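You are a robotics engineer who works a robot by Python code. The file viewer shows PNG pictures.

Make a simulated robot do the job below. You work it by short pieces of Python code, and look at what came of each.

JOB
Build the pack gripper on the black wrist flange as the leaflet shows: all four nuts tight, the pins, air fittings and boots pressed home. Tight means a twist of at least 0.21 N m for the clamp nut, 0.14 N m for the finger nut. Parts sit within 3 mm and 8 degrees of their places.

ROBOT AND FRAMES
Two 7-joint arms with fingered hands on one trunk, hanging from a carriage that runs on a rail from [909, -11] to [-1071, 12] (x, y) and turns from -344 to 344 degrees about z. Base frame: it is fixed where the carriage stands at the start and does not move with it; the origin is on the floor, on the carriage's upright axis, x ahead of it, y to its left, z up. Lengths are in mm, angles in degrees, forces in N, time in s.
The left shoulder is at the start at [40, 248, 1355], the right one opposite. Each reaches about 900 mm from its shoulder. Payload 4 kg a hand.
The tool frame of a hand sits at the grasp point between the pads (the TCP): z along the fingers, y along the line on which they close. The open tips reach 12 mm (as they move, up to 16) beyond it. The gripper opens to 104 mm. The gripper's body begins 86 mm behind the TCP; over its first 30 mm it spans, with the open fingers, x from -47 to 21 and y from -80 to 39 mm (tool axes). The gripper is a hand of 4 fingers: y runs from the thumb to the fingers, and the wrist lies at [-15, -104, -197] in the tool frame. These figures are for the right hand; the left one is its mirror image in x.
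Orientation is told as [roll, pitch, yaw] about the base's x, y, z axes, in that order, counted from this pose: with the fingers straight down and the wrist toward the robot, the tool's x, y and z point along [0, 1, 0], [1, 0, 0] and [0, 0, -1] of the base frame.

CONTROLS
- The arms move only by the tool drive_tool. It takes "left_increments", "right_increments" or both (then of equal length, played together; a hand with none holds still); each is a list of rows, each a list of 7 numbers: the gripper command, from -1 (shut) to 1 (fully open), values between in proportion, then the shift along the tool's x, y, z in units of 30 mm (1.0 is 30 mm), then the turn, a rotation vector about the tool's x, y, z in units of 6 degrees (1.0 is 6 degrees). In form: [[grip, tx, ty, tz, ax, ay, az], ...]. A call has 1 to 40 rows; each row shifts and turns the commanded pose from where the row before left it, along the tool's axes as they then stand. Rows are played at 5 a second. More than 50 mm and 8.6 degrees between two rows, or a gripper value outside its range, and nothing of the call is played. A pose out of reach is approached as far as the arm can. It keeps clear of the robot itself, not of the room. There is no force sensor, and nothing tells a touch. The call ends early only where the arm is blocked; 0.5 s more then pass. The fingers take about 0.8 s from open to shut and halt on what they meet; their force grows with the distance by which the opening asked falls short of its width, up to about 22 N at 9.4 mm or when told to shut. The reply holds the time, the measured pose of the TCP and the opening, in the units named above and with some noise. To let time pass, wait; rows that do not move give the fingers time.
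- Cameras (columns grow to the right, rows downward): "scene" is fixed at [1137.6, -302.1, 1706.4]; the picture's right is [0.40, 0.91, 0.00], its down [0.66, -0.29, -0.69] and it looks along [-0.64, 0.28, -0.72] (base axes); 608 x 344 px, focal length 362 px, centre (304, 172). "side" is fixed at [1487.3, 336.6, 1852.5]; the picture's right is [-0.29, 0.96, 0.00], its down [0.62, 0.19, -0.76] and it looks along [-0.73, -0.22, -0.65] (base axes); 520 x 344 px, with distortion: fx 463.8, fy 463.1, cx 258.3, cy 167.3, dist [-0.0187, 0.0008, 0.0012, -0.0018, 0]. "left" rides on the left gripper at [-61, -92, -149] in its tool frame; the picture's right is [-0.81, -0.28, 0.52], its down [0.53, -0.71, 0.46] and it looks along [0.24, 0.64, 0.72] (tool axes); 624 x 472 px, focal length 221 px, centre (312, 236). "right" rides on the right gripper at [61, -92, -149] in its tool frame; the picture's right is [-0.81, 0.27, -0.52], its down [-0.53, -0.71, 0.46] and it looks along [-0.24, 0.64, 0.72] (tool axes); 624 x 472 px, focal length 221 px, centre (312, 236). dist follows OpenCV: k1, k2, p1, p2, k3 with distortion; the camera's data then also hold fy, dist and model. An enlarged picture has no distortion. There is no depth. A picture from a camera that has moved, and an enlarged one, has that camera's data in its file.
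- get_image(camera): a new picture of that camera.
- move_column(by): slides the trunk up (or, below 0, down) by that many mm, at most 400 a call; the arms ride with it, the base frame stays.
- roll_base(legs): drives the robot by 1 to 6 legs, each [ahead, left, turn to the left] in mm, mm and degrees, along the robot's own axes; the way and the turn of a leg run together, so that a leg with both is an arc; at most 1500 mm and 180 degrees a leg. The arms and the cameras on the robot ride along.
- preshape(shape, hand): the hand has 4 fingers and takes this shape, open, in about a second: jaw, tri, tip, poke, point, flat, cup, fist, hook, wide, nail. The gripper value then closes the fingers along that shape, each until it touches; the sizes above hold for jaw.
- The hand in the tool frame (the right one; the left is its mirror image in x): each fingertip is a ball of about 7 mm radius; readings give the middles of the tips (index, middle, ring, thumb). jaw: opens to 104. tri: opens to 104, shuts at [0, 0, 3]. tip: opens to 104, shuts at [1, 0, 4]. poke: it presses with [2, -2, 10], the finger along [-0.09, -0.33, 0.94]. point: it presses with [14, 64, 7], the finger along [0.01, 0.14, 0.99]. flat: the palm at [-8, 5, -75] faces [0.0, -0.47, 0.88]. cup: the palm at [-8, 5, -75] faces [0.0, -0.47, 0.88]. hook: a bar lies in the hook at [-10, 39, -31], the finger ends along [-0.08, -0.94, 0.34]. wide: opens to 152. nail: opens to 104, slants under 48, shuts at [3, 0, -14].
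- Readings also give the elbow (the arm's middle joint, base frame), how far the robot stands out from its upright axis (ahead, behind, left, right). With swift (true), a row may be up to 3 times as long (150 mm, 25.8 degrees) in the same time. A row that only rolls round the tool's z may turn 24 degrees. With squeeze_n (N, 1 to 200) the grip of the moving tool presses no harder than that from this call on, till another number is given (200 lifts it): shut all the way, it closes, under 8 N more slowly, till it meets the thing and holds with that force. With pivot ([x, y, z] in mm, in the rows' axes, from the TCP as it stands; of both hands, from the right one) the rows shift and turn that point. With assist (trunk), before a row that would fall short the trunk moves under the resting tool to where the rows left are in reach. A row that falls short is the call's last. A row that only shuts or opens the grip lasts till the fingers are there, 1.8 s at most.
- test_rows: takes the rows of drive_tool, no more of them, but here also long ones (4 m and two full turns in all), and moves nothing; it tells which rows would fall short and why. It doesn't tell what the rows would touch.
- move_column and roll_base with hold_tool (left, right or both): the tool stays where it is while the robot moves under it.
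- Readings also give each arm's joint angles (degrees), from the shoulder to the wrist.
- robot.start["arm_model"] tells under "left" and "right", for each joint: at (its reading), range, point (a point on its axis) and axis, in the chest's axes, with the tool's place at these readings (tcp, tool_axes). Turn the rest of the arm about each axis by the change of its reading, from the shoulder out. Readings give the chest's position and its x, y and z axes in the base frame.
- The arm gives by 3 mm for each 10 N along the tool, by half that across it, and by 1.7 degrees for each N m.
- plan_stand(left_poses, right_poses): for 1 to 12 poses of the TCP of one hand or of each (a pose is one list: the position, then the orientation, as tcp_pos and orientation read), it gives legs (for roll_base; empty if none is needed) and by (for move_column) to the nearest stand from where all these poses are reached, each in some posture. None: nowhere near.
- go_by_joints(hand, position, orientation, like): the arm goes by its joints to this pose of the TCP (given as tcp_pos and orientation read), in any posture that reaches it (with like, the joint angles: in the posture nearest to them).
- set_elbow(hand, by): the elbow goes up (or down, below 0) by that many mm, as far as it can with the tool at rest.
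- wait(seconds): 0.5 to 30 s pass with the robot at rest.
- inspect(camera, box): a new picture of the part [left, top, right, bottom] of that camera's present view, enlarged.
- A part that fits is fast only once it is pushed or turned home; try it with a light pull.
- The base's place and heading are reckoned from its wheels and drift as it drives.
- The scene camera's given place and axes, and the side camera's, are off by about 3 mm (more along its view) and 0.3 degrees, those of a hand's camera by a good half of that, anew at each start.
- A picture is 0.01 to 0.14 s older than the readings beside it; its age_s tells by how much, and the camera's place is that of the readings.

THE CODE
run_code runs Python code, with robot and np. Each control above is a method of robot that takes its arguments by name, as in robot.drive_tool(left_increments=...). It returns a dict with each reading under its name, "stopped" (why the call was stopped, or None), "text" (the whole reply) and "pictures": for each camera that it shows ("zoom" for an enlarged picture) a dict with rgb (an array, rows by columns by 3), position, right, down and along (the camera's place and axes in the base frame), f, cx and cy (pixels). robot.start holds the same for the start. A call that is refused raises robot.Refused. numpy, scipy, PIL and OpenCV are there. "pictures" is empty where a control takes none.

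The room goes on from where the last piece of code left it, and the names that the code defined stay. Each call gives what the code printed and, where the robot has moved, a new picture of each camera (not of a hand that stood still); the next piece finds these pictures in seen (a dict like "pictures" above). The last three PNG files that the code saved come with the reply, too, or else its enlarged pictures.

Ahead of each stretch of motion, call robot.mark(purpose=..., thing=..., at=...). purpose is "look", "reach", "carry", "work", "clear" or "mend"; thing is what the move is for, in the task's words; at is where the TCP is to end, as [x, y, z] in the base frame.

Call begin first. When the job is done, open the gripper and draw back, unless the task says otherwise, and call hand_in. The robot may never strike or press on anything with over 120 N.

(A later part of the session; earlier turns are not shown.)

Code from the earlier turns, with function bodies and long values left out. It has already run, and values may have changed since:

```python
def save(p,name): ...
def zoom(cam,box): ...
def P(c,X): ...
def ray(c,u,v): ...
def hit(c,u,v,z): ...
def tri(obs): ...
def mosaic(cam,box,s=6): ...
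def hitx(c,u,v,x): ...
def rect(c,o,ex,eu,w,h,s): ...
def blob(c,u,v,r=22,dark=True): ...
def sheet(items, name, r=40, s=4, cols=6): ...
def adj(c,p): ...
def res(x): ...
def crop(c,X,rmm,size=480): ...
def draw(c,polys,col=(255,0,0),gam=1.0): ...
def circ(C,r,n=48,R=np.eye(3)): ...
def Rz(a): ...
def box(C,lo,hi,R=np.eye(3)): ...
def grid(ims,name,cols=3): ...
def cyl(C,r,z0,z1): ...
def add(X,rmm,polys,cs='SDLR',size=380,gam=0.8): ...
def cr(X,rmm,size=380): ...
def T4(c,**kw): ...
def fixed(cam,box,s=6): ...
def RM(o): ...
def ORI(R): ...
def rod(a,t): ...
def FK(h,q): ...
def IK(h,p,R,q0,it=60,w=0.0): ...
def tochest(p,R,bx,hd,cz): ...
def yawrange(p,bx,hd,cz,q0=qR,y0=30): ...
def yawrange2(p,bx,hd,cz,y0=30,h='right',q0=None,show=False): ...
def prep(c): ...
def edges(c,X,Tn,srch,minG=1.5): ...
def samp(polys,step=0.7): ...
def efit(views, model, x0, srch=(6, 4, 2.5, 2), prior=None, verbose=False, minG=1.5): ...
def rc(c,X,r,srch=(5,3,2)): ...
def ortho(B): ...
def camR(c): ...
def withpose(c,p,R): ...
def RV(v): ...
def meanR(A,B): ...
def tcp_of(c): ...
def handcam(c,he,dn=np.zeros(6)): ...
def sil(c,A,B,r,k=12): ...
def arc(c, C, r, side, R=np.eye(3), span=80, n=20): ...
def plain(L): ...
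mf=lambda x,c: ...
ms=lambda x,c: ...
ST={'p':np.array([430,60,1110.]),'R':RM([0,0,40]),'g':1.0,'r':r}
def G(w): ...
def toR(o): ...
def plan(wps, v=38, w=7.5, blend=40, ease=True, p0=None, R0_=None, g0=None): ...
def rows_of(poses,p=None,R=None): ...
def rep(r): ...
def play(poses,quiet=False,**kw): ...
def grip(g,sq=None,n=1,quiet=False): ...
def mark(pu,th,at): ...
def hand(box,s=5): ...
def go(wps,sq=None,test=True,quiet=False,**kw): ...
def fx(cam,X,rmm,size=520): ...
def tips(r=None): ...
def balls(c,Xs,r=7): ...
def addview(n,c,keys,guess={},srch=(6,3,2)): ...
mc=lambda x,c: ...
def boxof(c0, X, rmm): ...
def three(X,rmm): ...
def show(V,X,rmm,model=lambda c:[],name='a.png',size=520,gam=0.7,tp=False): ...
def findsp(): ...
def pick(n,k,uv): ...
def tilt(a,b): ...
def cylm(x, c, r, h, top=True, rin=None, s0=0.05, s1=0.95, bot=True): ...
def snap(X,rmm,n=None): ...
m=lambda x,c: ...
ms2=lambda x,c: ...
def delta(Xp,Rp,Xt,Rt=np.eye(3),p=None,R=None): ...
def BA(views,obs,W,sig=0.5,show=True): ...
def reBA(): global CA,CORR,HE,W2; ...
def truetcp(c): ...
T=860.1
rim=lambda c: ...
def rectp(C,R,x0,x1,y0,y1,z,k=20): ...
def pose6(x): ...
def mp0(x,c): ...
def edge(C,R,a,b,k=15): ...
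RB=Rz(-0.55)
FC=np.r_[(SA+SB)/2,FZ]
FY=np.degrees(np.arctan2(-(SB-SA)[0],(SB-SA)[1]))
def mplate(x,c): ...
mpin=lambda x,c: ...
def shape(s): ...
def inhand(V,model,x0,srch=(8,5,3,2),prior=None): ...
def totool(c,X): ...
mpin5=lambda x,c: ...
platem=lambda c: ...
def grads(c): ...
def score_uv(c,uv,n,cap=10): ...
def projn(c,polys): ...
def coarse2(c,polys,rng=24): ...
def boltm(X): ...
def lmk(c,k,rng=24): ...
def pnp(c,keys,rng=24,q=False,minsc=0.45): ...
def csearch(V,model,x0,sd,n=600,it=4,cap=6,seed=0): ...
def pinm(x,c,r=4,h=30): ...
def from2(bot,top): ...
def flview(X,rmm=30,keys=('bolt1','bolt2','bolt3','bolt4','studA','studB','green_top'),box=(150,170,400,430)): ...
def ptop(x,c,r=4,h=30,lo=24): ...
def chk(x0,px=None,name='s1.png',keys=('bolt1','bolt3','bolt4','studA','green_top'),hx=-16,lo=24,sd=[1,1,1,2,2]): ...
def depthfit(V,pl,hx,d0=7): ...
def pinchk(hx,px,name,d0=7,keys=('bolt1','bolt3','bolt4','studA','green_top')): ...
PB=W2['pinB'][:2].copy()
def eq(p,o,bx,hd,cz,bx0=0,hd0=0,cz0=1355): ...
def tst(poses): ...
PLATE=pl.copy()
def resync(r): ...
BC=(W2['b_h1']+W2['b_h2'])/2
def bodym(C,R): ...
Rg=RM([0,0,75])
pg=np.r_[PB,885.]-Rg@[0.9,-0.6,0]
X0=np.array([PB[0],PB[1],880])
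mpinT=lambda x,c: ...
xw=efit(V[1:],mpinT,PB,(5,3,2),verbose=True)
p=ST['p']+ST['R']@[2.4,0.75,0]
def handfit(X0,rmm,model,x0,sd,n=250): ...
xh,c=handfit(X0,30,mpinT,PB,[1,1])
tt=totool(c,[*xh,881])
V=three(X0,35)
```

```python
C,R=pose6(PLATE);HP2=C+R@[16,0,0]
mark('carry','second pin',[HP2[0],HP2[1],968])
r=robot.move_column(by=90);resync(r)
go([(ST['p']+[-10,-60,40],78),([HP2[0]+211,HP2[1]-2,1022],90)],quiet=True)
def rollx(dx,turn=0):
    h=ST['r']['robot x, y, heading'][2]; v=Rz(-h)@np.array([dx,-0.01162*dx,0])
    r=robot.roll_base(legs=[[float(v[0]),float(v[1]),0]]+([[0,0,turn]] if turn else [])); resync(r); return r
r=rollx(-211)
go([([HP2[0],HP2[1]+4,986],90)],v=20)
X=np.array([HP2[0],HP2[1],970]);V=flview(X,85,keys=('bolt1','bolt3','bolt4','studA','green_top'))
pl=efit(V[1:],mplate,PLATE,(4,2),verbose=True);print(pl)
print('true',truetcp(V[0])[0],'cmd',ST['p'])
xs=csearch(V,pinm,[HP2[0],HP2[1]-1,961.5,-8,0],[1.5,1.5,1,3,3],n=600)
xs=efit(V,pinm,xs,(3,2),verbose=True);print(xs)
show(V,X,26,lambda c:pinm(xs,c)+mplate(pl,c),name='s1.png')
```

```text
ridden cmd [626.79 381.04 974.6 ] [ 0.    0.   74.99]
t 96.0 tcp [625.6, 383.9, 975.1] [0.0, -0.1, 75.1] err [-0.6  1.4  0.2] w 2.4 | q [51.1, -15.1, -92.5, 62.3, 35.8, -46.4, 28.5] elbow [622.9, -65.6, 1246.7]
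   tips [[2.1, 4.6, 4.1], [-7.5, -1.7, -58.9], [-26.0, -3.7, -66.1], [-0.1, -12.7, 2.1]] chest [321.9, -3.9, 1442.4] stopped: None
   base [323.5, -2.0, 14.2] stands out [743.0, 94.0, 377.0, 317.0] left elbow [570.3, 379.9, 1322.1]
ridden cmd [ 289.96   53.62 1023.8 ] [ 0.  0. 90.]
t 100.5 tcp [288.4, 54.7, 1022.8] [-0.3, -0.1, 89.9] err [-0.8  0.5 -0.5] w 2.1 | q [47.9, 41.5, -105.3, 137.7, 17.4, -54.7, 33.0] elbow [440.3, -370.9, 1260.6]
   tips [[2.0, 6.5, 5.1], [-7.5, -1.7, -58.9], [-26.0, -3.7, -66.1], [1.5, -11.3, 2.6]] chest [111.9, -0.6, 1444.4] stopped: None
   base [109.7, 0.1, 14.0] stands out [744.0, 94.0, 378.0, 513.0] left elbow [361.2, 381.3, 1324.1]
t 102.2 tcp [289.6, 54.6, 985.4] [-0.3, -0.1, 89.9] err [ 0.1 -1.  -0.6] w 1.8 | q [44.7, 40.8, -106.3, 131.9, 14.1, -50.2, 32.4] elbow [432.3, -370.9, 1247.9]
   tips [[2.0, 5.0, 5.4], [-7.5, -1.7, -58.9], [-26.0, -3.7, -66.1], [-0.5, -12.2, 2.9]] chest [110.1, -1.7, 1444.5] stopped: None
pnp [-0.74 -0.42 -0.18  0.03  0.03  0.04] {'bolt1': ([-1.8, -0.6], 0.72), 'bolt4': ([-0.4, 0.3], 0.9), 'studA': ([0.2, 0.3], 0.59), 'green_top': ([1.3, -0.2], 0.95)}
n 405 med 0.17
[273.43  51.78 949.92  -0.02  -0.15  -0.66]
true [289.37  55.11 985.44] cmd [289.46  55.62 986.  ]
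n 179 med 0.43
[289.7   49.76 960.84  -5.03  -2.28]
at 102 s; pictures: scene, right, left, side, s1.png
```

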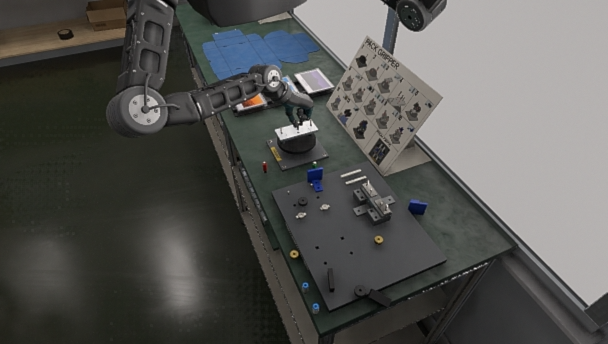

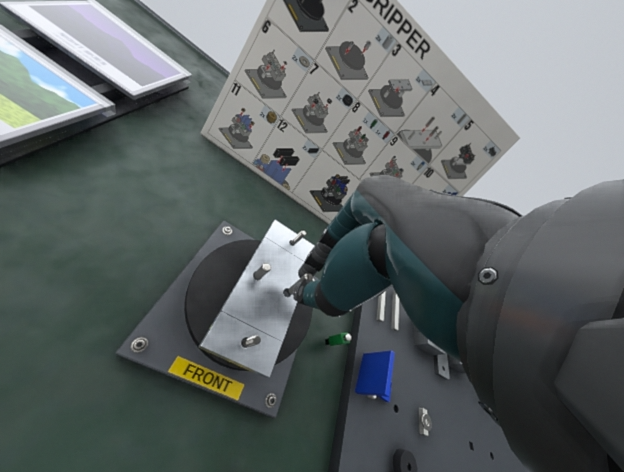

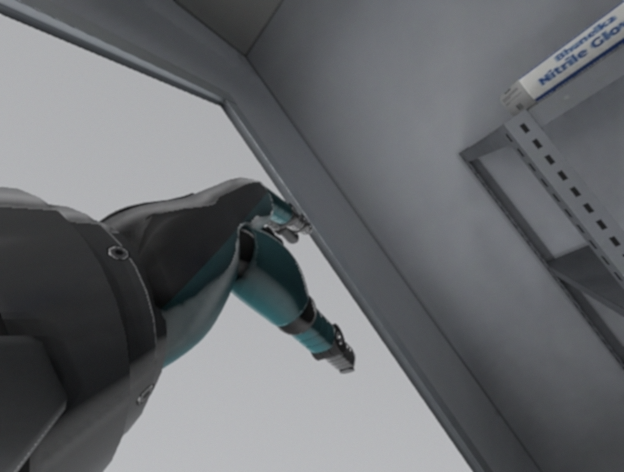

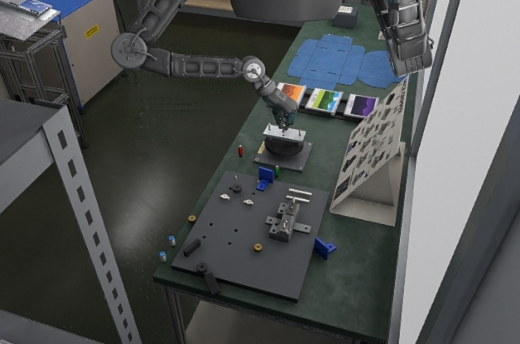

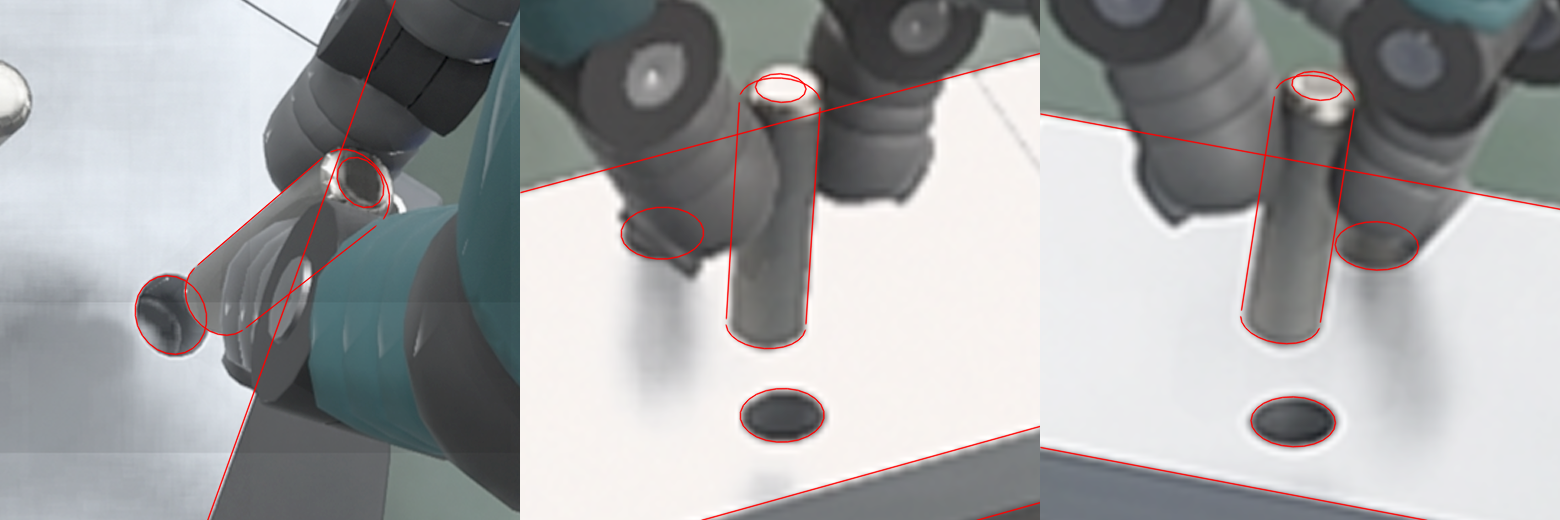

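```python
PLATE=pl.copy();C,R=pose6(PLATE);HP2=C+R@[16,0,0];print(HP2)
p,R=delta(xs[:3],tilt(*xs[3:5]),[HP2[0],HP2[1],952.0],tilt(2.5,3.5))
go([(p,R)],v=4,w=2.5,sq=16)
V=flview(X,40,keys=('bolt1','bolt3','bolt4','studA','green_top'))
xs=csearch(V,pinm,[HP2[0],HP2[1],952,2.5,3.5],[1,1,1,2,2],n=400)
xs=efit(V,pinm,xs,(3,2),verbose=True);print(xs,'off',xs[:2]-HP2[:2])
show(V,X-[0,0,5],24,lambda c:pinm(xs,c)+mplate(pl,c),name='s2.png')
```

```text
[289.43  51.6  949.96]
t 103.5 tcp [292.7, 53.8, 978.9] [5.5, -7.5, 89.5] err [ 0.9 -0.3  1.3] w 1.8 | q [43.7, 46.1, -106.2, 129.3, 15.2, -34.6, 31.6] elbow [422.5, -399.7, 1261.8]
   tips [[2.3, 5.2, 4.3], [-7.5, -1.7, -58.9], [-25.5, -3.7, -64.8], [-0.9, -10.5, 2.4]] chest [110.1, -1.8, 1444.5] stopped: None
pnp [-0.7  -0.   -0.92 -0.03 -0.    0.  ] {'bolt1': ([-1.1, -0.5], 0.72), 'bolt4': ([-0.5, 1.0], 0.92), 'studA': ([0.2, -0.1], 0.62), 'green_top': ([2.0, 0.1], 0.97)}
n 170 med 0.48
[289.91  51.48 953.29   0.3    3.41] off [ 0.48 -0.12]
at 103 s; pictures: scene, right, side, s2.png
```

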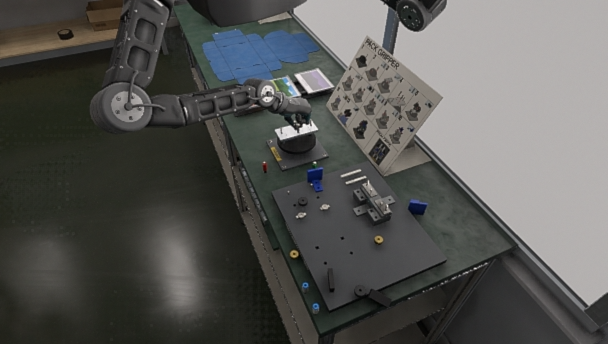

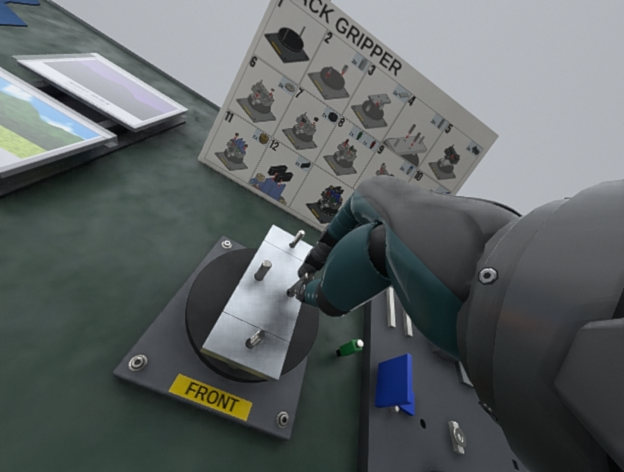

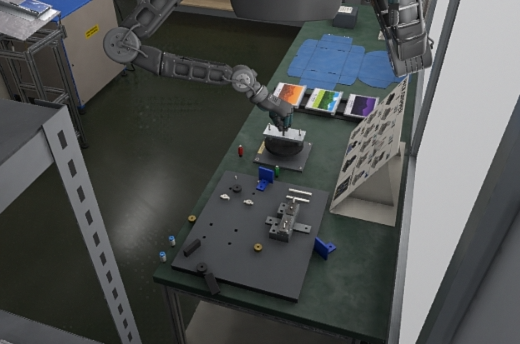

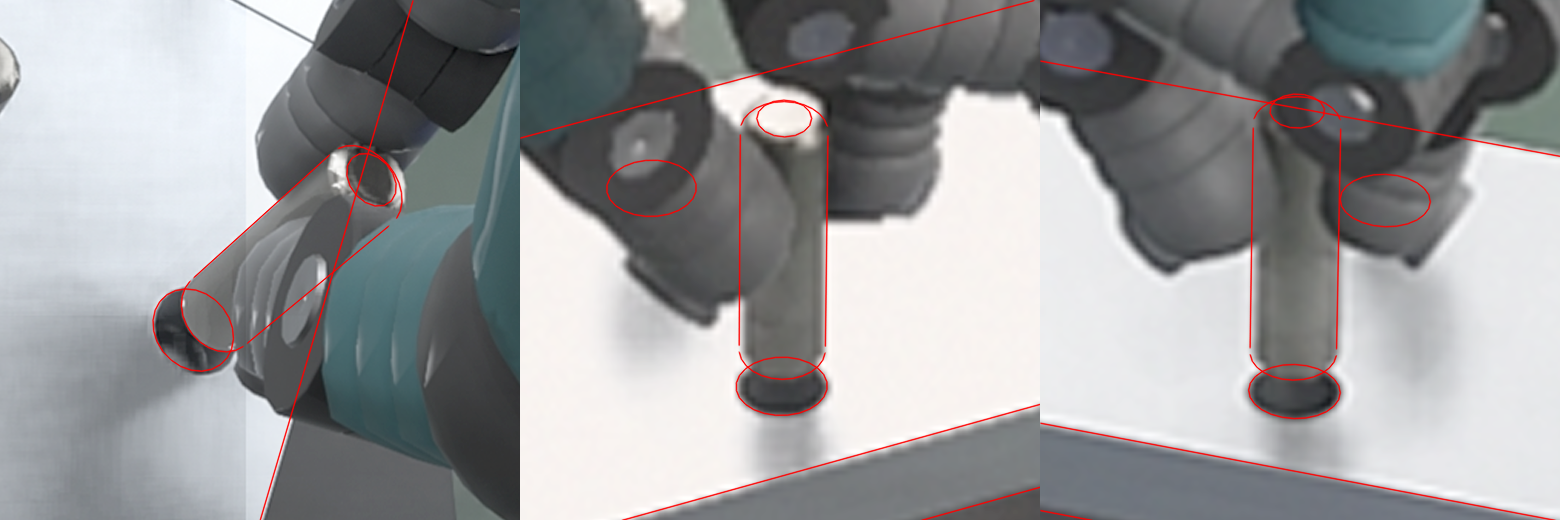

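```python
mark('work','second pin',[HP2[0],HP2[1],966])
p0=ST['p'].copy()
go([(p0+[-0.4,0,-2],),(p0+[-0.4,0,-5.2],),(p0+[1.2,-1.6,-10],)],v=2,blend=0)
def pinchk2(hx,px,name,d0,sd=[1.5,1.5,1.5]):
    Xc=np.array([FC[0]+hx,FC[1],964]); V=flview(Xc,85,keys=('bolt1','bolt3','bolt4','studA','green_top'))
    pl=efit(V[1:],mplate,px,(10,8,6,4,2),verbose=True);print('plate',pl,'tcp',truetcp(V[0])[0],'cmd',ST['p'])
    C,R=pose6(pl)
    def mm(x,c):
        Hc=C+R@[hx,0,0]; Tp=C+R@[hx+x[0],x[1],30-x[2]]; y=from2(Hc,Tp);y[:3]=Tp; return ptop(y,c,lo=24-d0)
    x=csearch(V,mm,[0,0,d0],sd,n=400); x=efit(V,mm,x,(3,2),verbose=True); print('top offset, depth',x)
    show(V,Xc,24,lambda c:mm(x,c)+mplate(pl,c),name=name); return x,pl,V
xd,pl,V=pinchk2(16,np.r_[PLATE[:3]+[0.5,0,0.5],0,5,FY],'s1.png',1.5)
```

```text
t 105.0 tcp [293.3, 53.4, 971.4] [5.5, -7.8, 89.6] err [0.3 0.9 3.8] w 1.7 | q [43.1, 46.0, -106.2, 128.0, 14.6, -33.3, 31.4] elbow [420.9, -399.8, 1259.2]
   tips [[2.3, 5.2, 4.3], [-7.5, -1.7, -58.9], [-26.0, -4.1, -66.1], [1.0, -10.9, 2.0]] chest [110.3, -1.6, 1444.6] stopped: None
pnp [-0.4   0.12 -0.3  -0.03 -0.03  0.05] {'bolt1': ([-1.6, -0.2], 0.71), 'bolt4': ([-0.3, 2.0], 0.93), 'studA': ([0.2, 0.0], 0.58), 'green_top': ([1.4, -0.7], 0.97)}
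n 378 med 0.21
plate [274.74  51.75 950.89   0.02   7.37  -0.61] tcp [292.44  53.51 971.17] cmd [292.96  52.51 967.61]
n 127 med 0.69
top offset, depth [-2.8   0.47  2.37]
at 105 s; pictures: scene, right, side, s1.png
```

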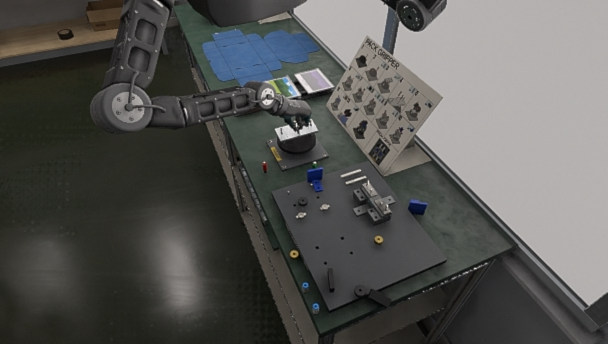

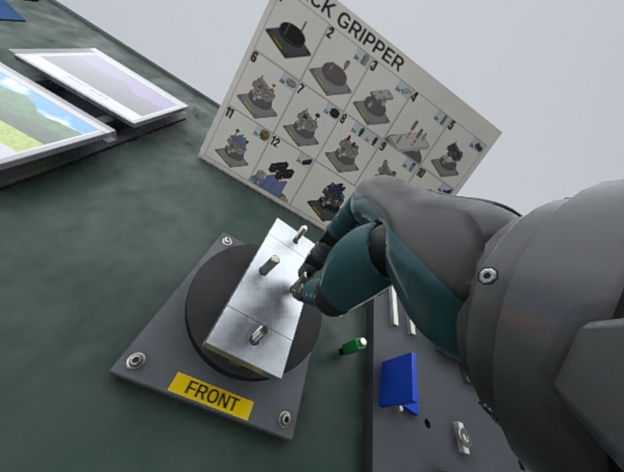

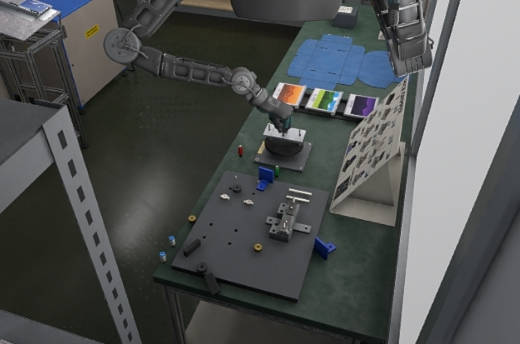

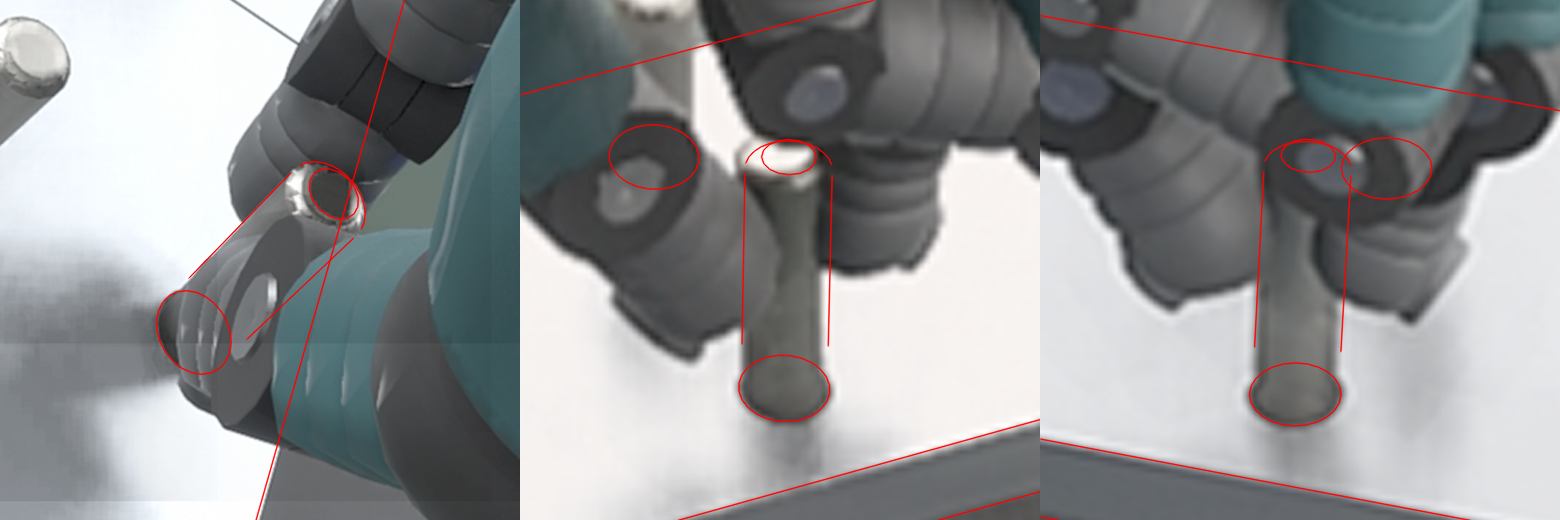

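```python
C,R=pose6(pl);Hc=C+R@[16,0,-1]
p,R2_=delta(Hc,np.eye(3),Hc,tilt(0,5.5),p=ST['p']+[0,0,3.5]);p=p-[0,0,3.5]
go([(p+[0.3,0,0],R2_),(p+[0.0,-0.5,-4.5],R2_)],v=1.5,w=2.5,blend=0,sq=200)
xd,pl,V=pinchk2(16,pl,'s2.png',4)
```

```text
t 106.6 tcp [296.2, 53.4, 967.3] [11.0, -7.9, 89.1] err [1.  1.4 4.5] w 0.1 | q [47.2, 45.7, -108.5, 125.4, 23.9, -27.5, 29.5] elbow [433.0, -396.2, 1269.9]
   tips [[0.7, 5.2, 5.0], [-7.5, -1.7, -58.9], [-26.0, -4.1, -66.1], [1.4, -10.2, 2.3]] chest [110.5, -1.7, 1444.6] stopped: None
pnp [-1.08 -0.56  0.14 -0.04 -0.05 -0.01] {'bolt1': ([-2.5, 0.2], 0.68), 'bolt4': ([-0.1, 0.7], 0.91), 'studA': ([0.0, -0.1], 1.0), 'green_top': ([1.1, -0.7], 0.95)}
n 367 med 0.22
plate [274.7   51.75 950.9    0.03   7.88  -0.63] tcp [295.37  53.71 967.75] cmd [295.17  52.01 962.77]
n 123 med 0.59
top offset, depth [ 1.36 -0.66  7.66]
at 107 s; pictures: scene, right, side, s2.png
```

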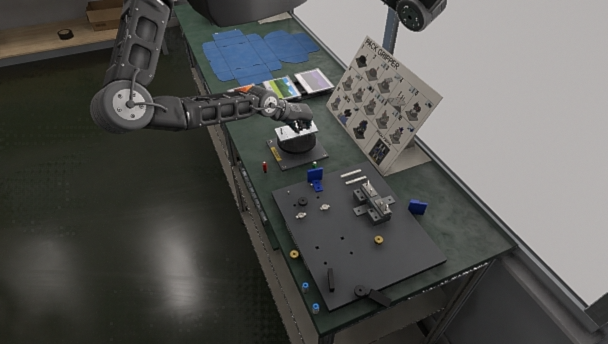

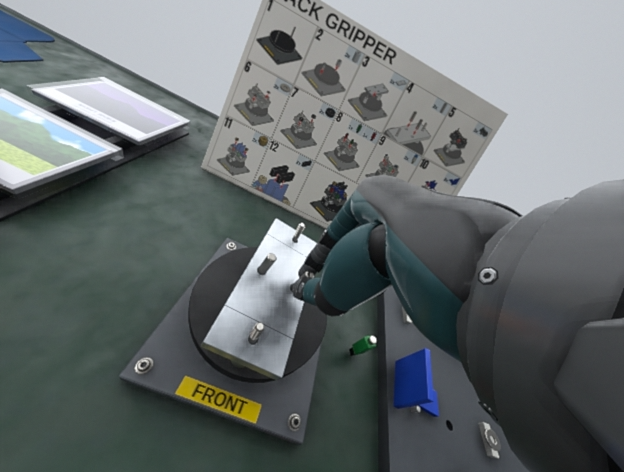

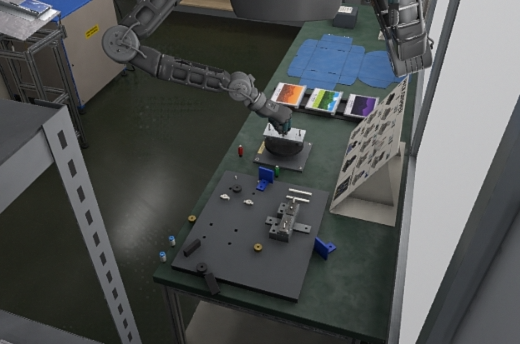

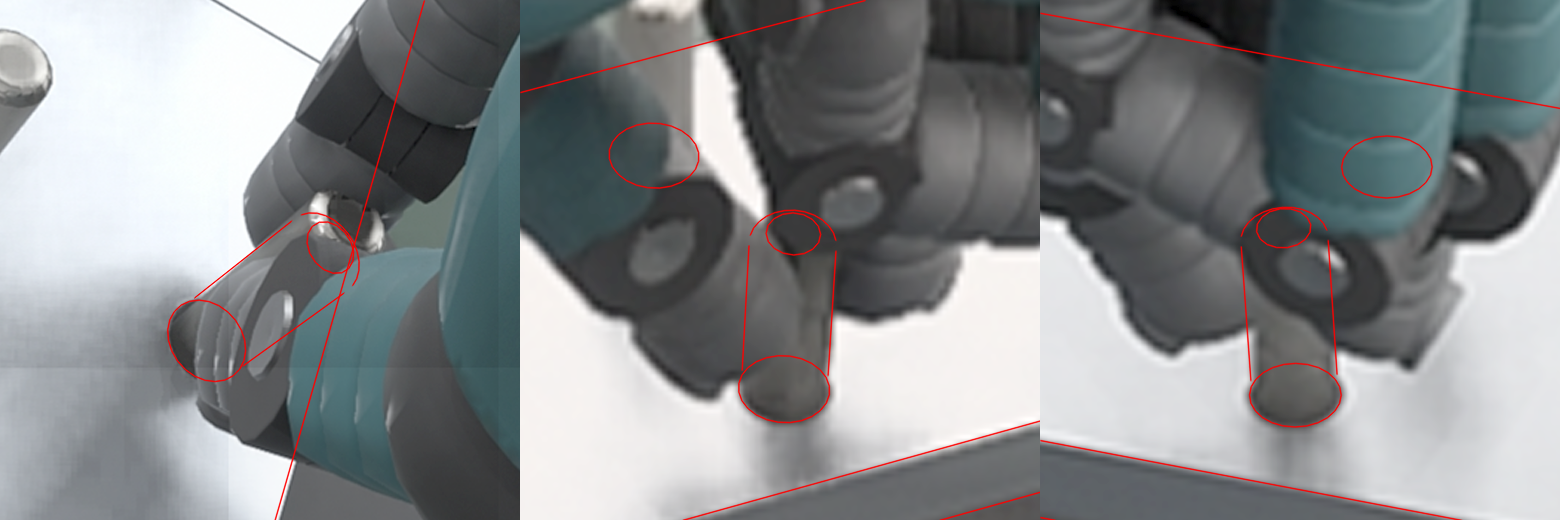

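```python
def raydepth(c,uv,pl,hx):
    C,R=pose6(pl);Hc=C+R@[hx,0,0];d=ray(c,*uv);a=R[:,2]
    s=np.linalg.lstsq(np.stack([a,-d],1),c['position']-Hc,rcond=None)[0]
    return 30-s[0],np.linalg.norm(Hc+a*s[0]-c['position']-d*s[1])
Xc=np.array([FC[0]+16,FC[1],964]);print(raydepth(crop(V[0],Xc,24,520),(349,219),pl,16))
go([(ST['p']+[-0.8,0,-7],)],v=1.5)
V=flview(Xc,85,keys=('bolt1','bolt3','bolt4','studA','green_top'))
pl=efit(V[1:],mplate,pl,(6,4,2),verbose=True);print('plate',pl,'tcp',truetcp(V[0])[0],'cmd',ST['p'])
C,R=pose6(pl)
grid([draw(crop(V[0],C+[0,0,15],36,1000),[circ(C+R@[s*16,0,23],2.5,20,R) for s in(1,-1)]+[circ(C+R@[s*16,0,21.6],4,20,R) for s in(1,-1)],gam=0.7)],'s1.png',1)
```

```text
(np.float64(3.4027724453899104), np.float64(0.7863235451127181))
t 108.0 tcp [296.2, 53.8, 963.9] [11.0, -8.0, 89.1] err [1.8 1.8 8.1] w 0.5 | q [46.7, 45.4, -108.5, 124.6, 23.5, -27.1, 29.5] elbow [431.6, -395.3, 1268.3]
   tips [[1.9, 4.7, 4.9], [-7.5, -1.7, -58.9], [-26.0, -4.1, -66.1], [1.4, -10.2, 2.3]] chest [110.7, -0.6, 1445.7] stopped: None
pnp [-0.72  0.21 -1.19 -0.02 -0.04 -0.04] {'bolt1': ([-3.1, -0.1], 0.71), 'bolt4': ([0.2, 1.0], 0.94), 'studA': ([-0.0, -0.1], 1.0), 'green_top': ([0.5, -0.3], 0.95)}
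n 360 med 0.23
plate [274.72  51.77 951.06   0.04   8.47  -0.65] tcp [295.15  53.98 963.75] cmd [294.37  52.01 955.77]
at 108 s; pictures: scene, right, side, s1.png
```

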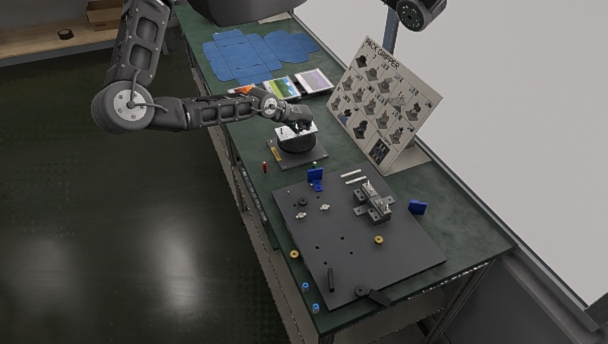

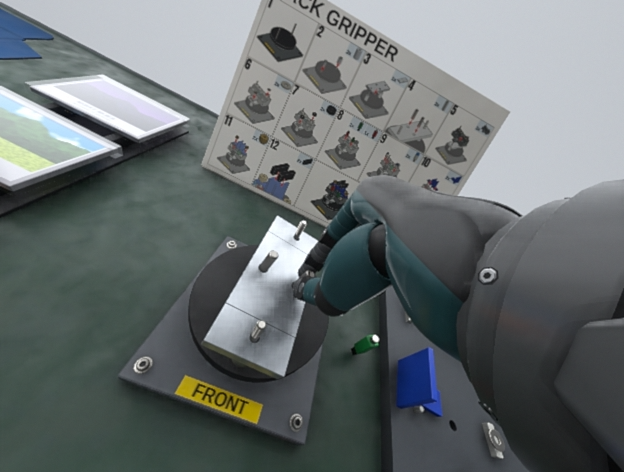

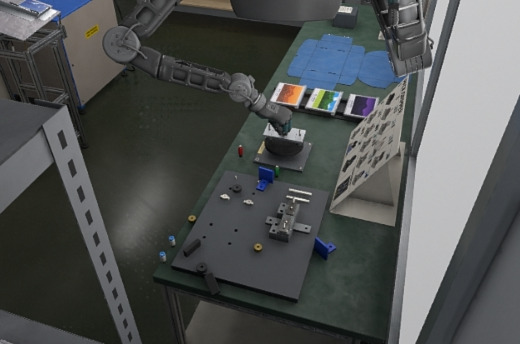

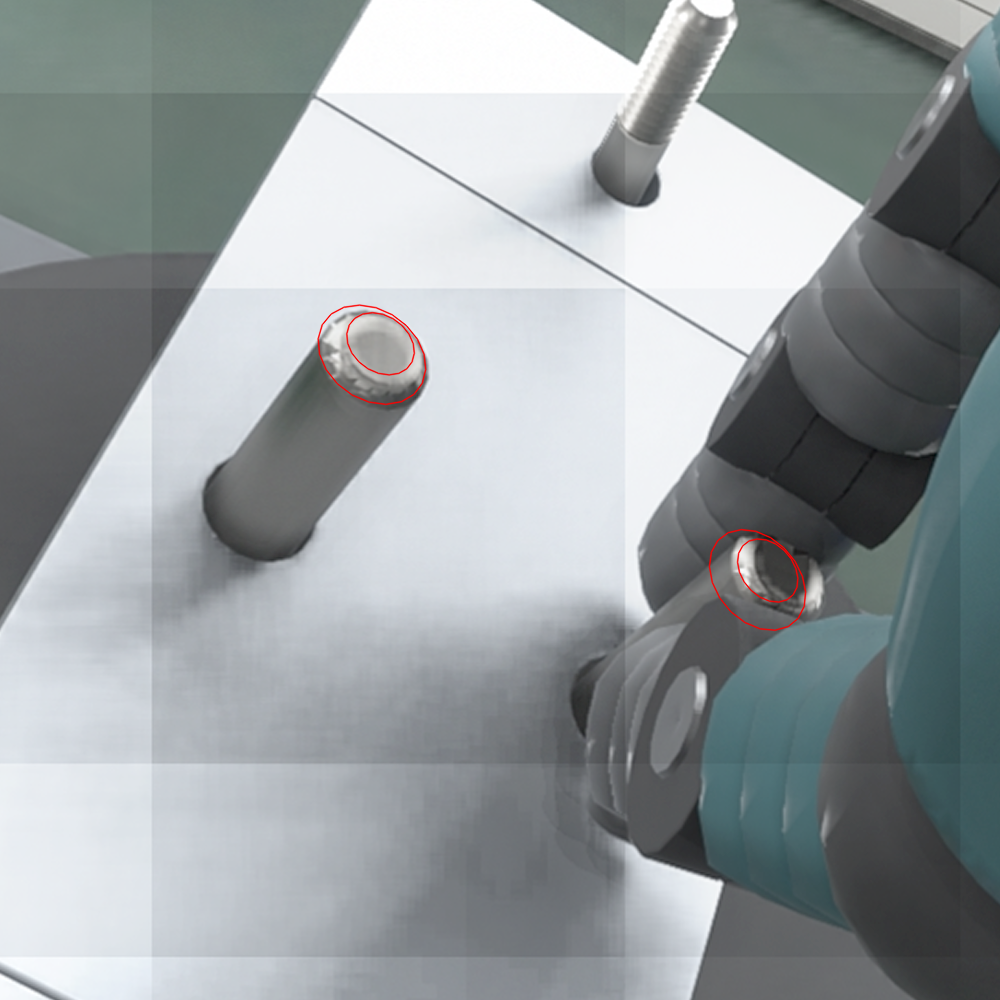

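```python
def pintops(V,pl,guess=(7,7)):
    C,R=pose6(pl);o=[]
    for s,d in zip((-1,1),guess):
        Xt=C+R@[s*16,0,30-d]; mm=lambda X:[circ(X,2.4,24,R),arc(V[0],X-R[:,2]*1.3,3.95,-1,R,span=110)]
        sh,sc=coarse2(V[0],mm(Xt),16); o.append((np.round(raydepth(V[0],P(V[0],Xt)+sh,pl,s*16),2),round(float(sc),2)))
    return o
print(pintops(V,pl))
go([(ST['p']+[-0.6,-0.6,-2.5],)],v=1.5)
V=flview(Xc,85,keys=('bolt1','bolt3','bolt4','studA','green_top'))
pl=efit(V[1:],mplate,pl,(6,4,2),verbose=True);print('plate',pl,'tcp',truetcp(V[0])[0],'cmd',ST['p']);print(pintops(V,pl))
C,R=pose6(pl)
grid([draw(crop(V[0],C+[0,0,15],36,1000),[circ(C+R@[s*16,0,23],2.5,20,R) for s in(1,-1)]+[circ(C+R@[s*16,0,21.6],4,20,R) for s in(1,-1)],gam=0.7)],'s2.png',1)
```

```text
[(array([7.11, 0.53]), 0.68), (array([5.72, 0.79]), 0.6)]
t 108.8 tcp [295.5, 52.8, 961.9] [11.2, -8.1, 88.9] err [1.7 1.4 8.6] w 0.6 | q [46.4, 45.5, -108.5, 124.5, 23.2, -26.8, 29.5] elbow [428.8, -395.6, 1268.2]
   tips [[1.5, 5.8, 5.3], [-7.5, -1.7, -58.9], [-26.0, -4.1, -66.1], [1.4, -10.2, 2.3]] chest [110.8, -0.5, 1445.6] stopped: None
pnp [-0.52 -0.56 -0.07 -0.06 -0.05  0.04] {'bolt1': ([-1.3, 0.1], 0.66), 'bolt4': ([-0.3, 1.6], 0.92), 'studA': ([0.1, -0.0], 1.0), 'green_top': ([1.8, -1.0], 0.96)}
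n 371 med 0.23
plate [274.78  51.76 951.05   0.03   8.38  -0.65] tcp [294.87  53.46 962.26] cmd [293.77  51.41 953.27]
[(array([7.76, 0.38]), 0.69), (array([6. , 0.8]), 0.56)]
at 109 s; pictures: scene, side, s2.png
```

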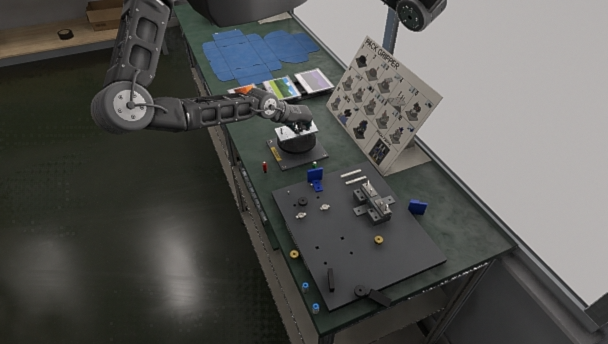

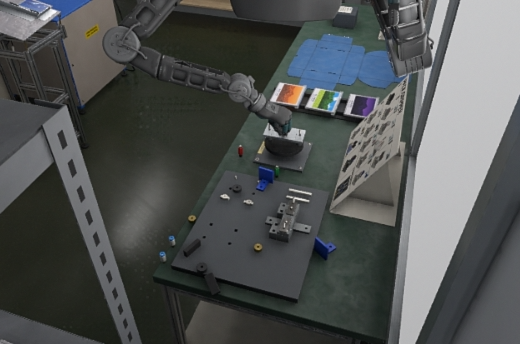

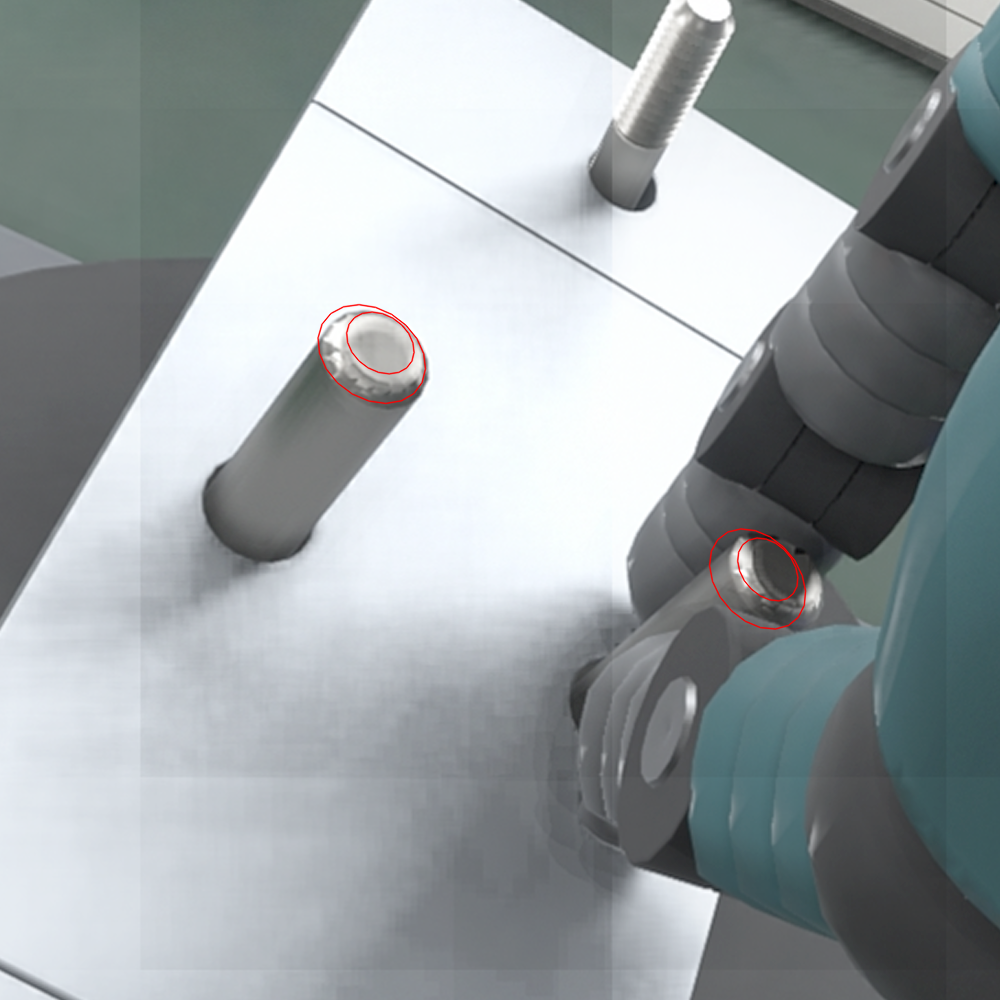

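```python
pt,Rt=truetcp(V[0]);C,R=pose6(pl)
p,R2_=delta(C,RV([pl[3],pl[4],0]),[FC[0],51.8,949.85],np.eye(3),p=pt+[0.3,-1.0,2.0],R=ST['R']);print(p)
go([(p,R2_),(p+[-0.3,0,3],R2_)],v=3,w=3,blend=0)
V=flview(Xc,85,keys=('bolt1','bolt3','bolt4','studA','green_top'))
pl=efit(V[1:],mplate,np.r_[PLATE[:3]+[0.8,0,0],0,-1,FY],(8,6,4,2),verbose=True);print('plate',pl);print(pintops(V,pl))
mark('clear','second pin',ST['p']+[0,0,40])
go([(ST['p']+[0,0,-1.5],None,G(26))],quiet=True);grip(G(26),quiet=True)
V=flview(Xc,85,keys=('bolt1','bolt3','bolt4','studA','green_top'))
pl=efit(V[1:],mplate,np.r_[PLATE[:3]+[0.5,0,0],0,0,FY],(8,6,4,2),verbose=True);print('plate',pl);print(pintops(V,pl))
C,R=pose6(pl)
pm=lambda c:[circ(C+R@[s*16,0,23],2.5,20,R) for s in(1,-1)]+[circ(C+R@[s*16,0,21.6],4,20,R) for s in(1,-1)]
show(V,C+[0,0,15],30,pm,name='s1.png',size=600)
```

```text
[292.62  52.51 965.89]
t 110.4 tcp [292.0, 50.6, 968.7] [2.6, -7.7, 89.8] err [-0.3 -1.9 -0.2] w 0.2 | q [41.1, 46.1, -105.7, 128.8, 9.6, -35.7, 32.4] elbow [411.1, -399.5, 1253.4]
   tips [[1.5, 5.8, 5.3], [-7.5, -1.7, -58.9], [-26.0, -4.1, -66.1], [1.4, -10.2, 2.3]] chest [110.0, -0.8, 1443.7] stopped: None
pnp [-0.85  0.78 -0.23 -0.04 -0.    0.01] {'bolt1': ([-2.7, -0.4], 0.71), 'bolt4': ([-0.6, 0.8], 0.91), 'studA': ([0.3, -0.1], 0.86), 'green_top': ([1.1, -0.0], 0.96)}
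n 389 med 0.25
plate [273.67  50.71 951.05  -0.17  -6.36  -0.53]
[(array([7.36, 0.12]), 0.64), (array([6.14, 1.93]), 0.66)]
pnp [-0.62 -0.28 -0.61 -0.02 -0.02  0.02] {'bolt1': ([-1.8, -0.2], 0.72), 'bolt4': ([-0.4, 0.9], 0.93), 'studA': ([0.2, 0.1], 0.87), 'green_top': ([2.0, -0.4], 0.96)}
n 385 med 0.2
plate [274.72  51.25 949.87  -0.04  -0.17  -0.6 ]
[(array([6.99, 0.64]), 0.69), (array([6.62, 2.14]), 0.71)]
at 112 s; pictures: scene, right, side, s1.png
```

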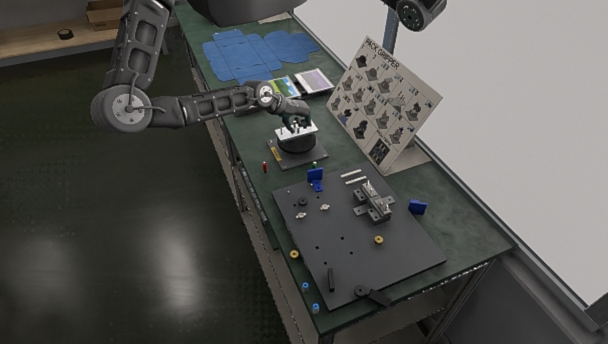

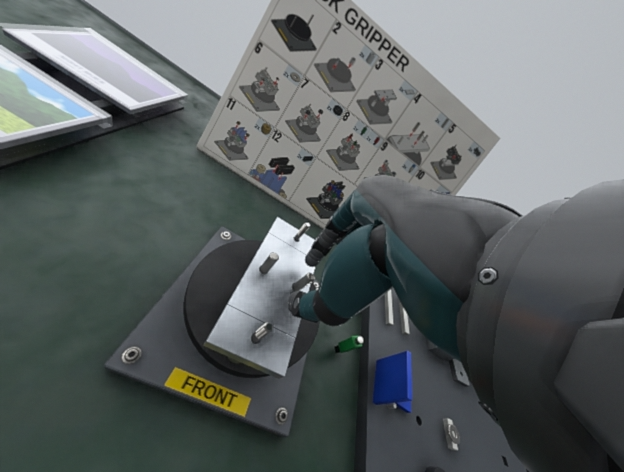

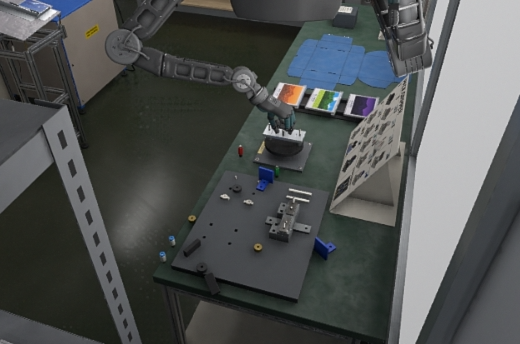

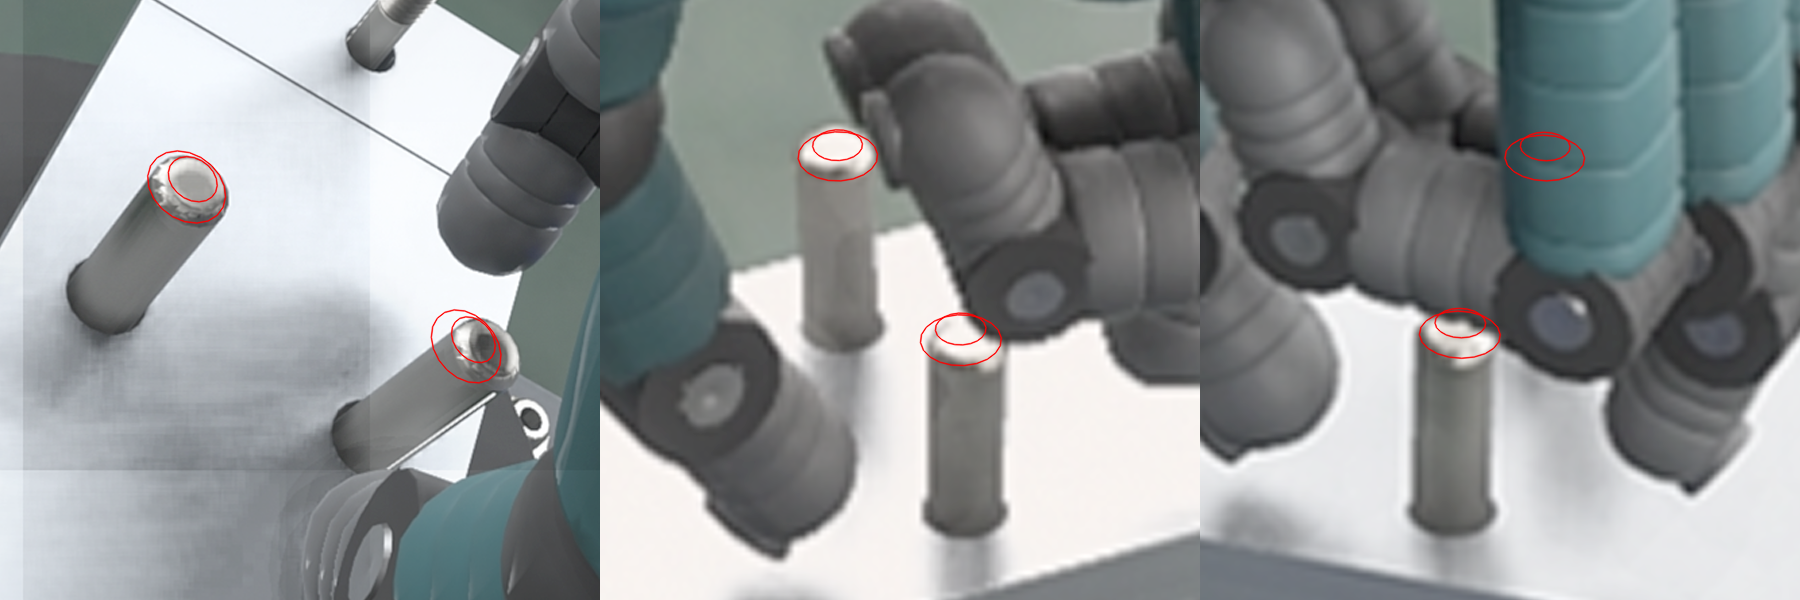

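```python
def pinfit(V,pl,hx,x0):
    C,R=pose6(pl)
    def mm(x,c):
        Hc=C+R@[hx+x[3],x[4],0]; Tp=C+R@[hx+x[0],x[1],30-x[2]]; y=from2(Hc,Tp);y[:3]=Tp
        Rr=tilt(*y[3:]);a=Rr[:,2]
        return sil(c,Tp-a*21,Tp-a*2,3.95,20)+[arc(c,Tp-a*1.2,3.95,-1,Rr,n=14)]+([circ(Tp,2.2,16,Rr)] if c is V[0] else [])
    x=efit(V,mm,x0,(5,3,2),verbose=True,prior=[9,9,9,.2,.2]); print(hx,x); return x,mm
xB,mB=pinfit(V,pl,16,[1.7,0,7,0,0]);xA,mA=pinfit(V[:2],pl,-16,[0.4,-0.5,7,0,0])
show(V,C+[0,0,15],30,lambda c:mB(xB,c)+mA(xA,c)+mplate(pl,c),name='s2.png',size=600)
```

```text
n 155 med 0.35
16 [ 1.59 -0.04  7.39 -0.14 -0.07]
n 114 med 0.18
-16 [ 0.44 -0.65  6.68  0.43 -0.11]
at 112 s; pictures: s2.png
```

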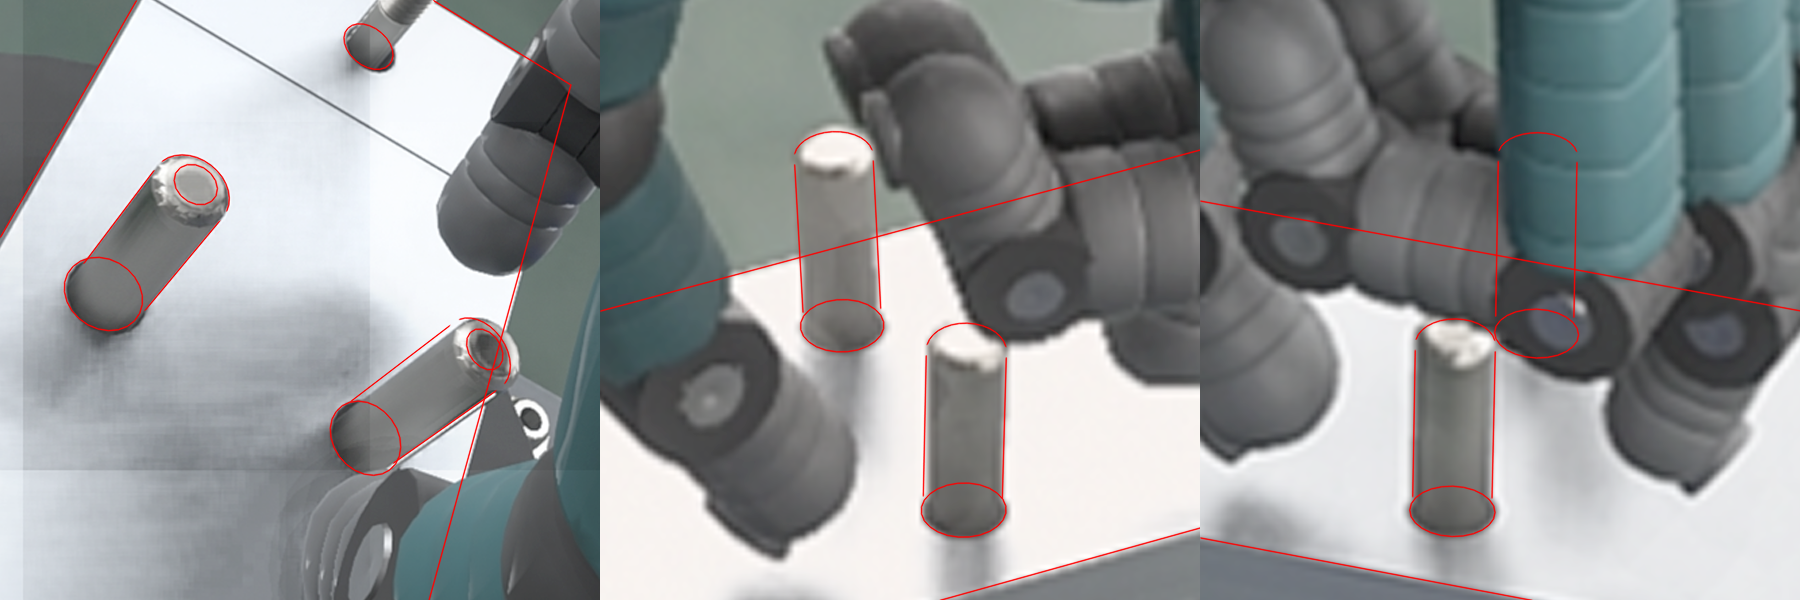

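```python
PLATE=pl.copy()
print(BC)
mark('reach','gripper body',[BC[0],BC[1],905])
p0=ST['p'].copy()
go([(p0+[0,0,22],),(p0+[40,10,50],90),([BC[0]-40,BC[1]-10,1005],89.45),([BC[0],BC[1],972],89.45)],blend=30,quiet=True)
shape('tri')
A=[fx('scene',FC+[0,0,45],85),fx('side',FC+[0,0,45],85)]
pl=efit(A,mplate,PLATE,(4,2),verbose=True);print('plate',pl);PLATE=pl.copy()
Vs=V;V=[None]+A
xB,mB=pinfit(A,pl,16,[1.7,0,7,0,0]);xA,mA=pinfit(A,pl,-16,[0.4,-0.5,7,0,0])
show(A,FC+[0,0,45],60,lambda c:mB(xB,c)+mA(xA,c),name='s1.png',size=700)
H=pnp(hand([180,150,400,400],6),['b_h1','b_h2','b_f1','b_f2']);print(truetcp(H)[0],ST['p'])
grid([draw(crop(H,BC+[0,0,20],80,900),bodym(BC,RB),gam=0.8)],'s2.png',1)
```

```text
[610.52 152.83 878.1 ]
t 115.6 tcp [609.3, 151.6, 974.8] [-0.3, -0.2, 89.5] err [-1.2 -1.2  2.8] w 93.2 | q [67.0, 22.2, -100.6, 77.0, 88.6, -32.0, -26.2] elbow [510.1, -254.3, 1320.3]
   tips [[8.4, 57.2, 2.0], [-9.0, 51.5, 3.9], [-25.1, -6.4, -54.7], [0.7, -59.6, 1.7]] chest [110.0, -2.2, 1444.4] stopped: None
n 272 med 0.3
plate [274.37  51.18 949.69  -0.05  -0.23  -0.52]
n 89 med 0.23
16 [ 2.02 -0.18  6.01  0.04 -0.04]
n 118 med 0.23
-16 [ 2.18 -0.29  6.01 -1.33 -0.4 ]
pnp [-0.33  0.32 -0.36  0.02  0.    0.02] {'b_h1': ([0.0, -0.6], 0.94), 'b_h2': ([-0.0, 0.0], 1.0), 'b_f1': ([-0.1, 0.4], 0.87)}
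[608.87 151.76 975.59] [610.52 152.83 972.  ]
at 120 s; pictures: scene, right, side, s2.png
```

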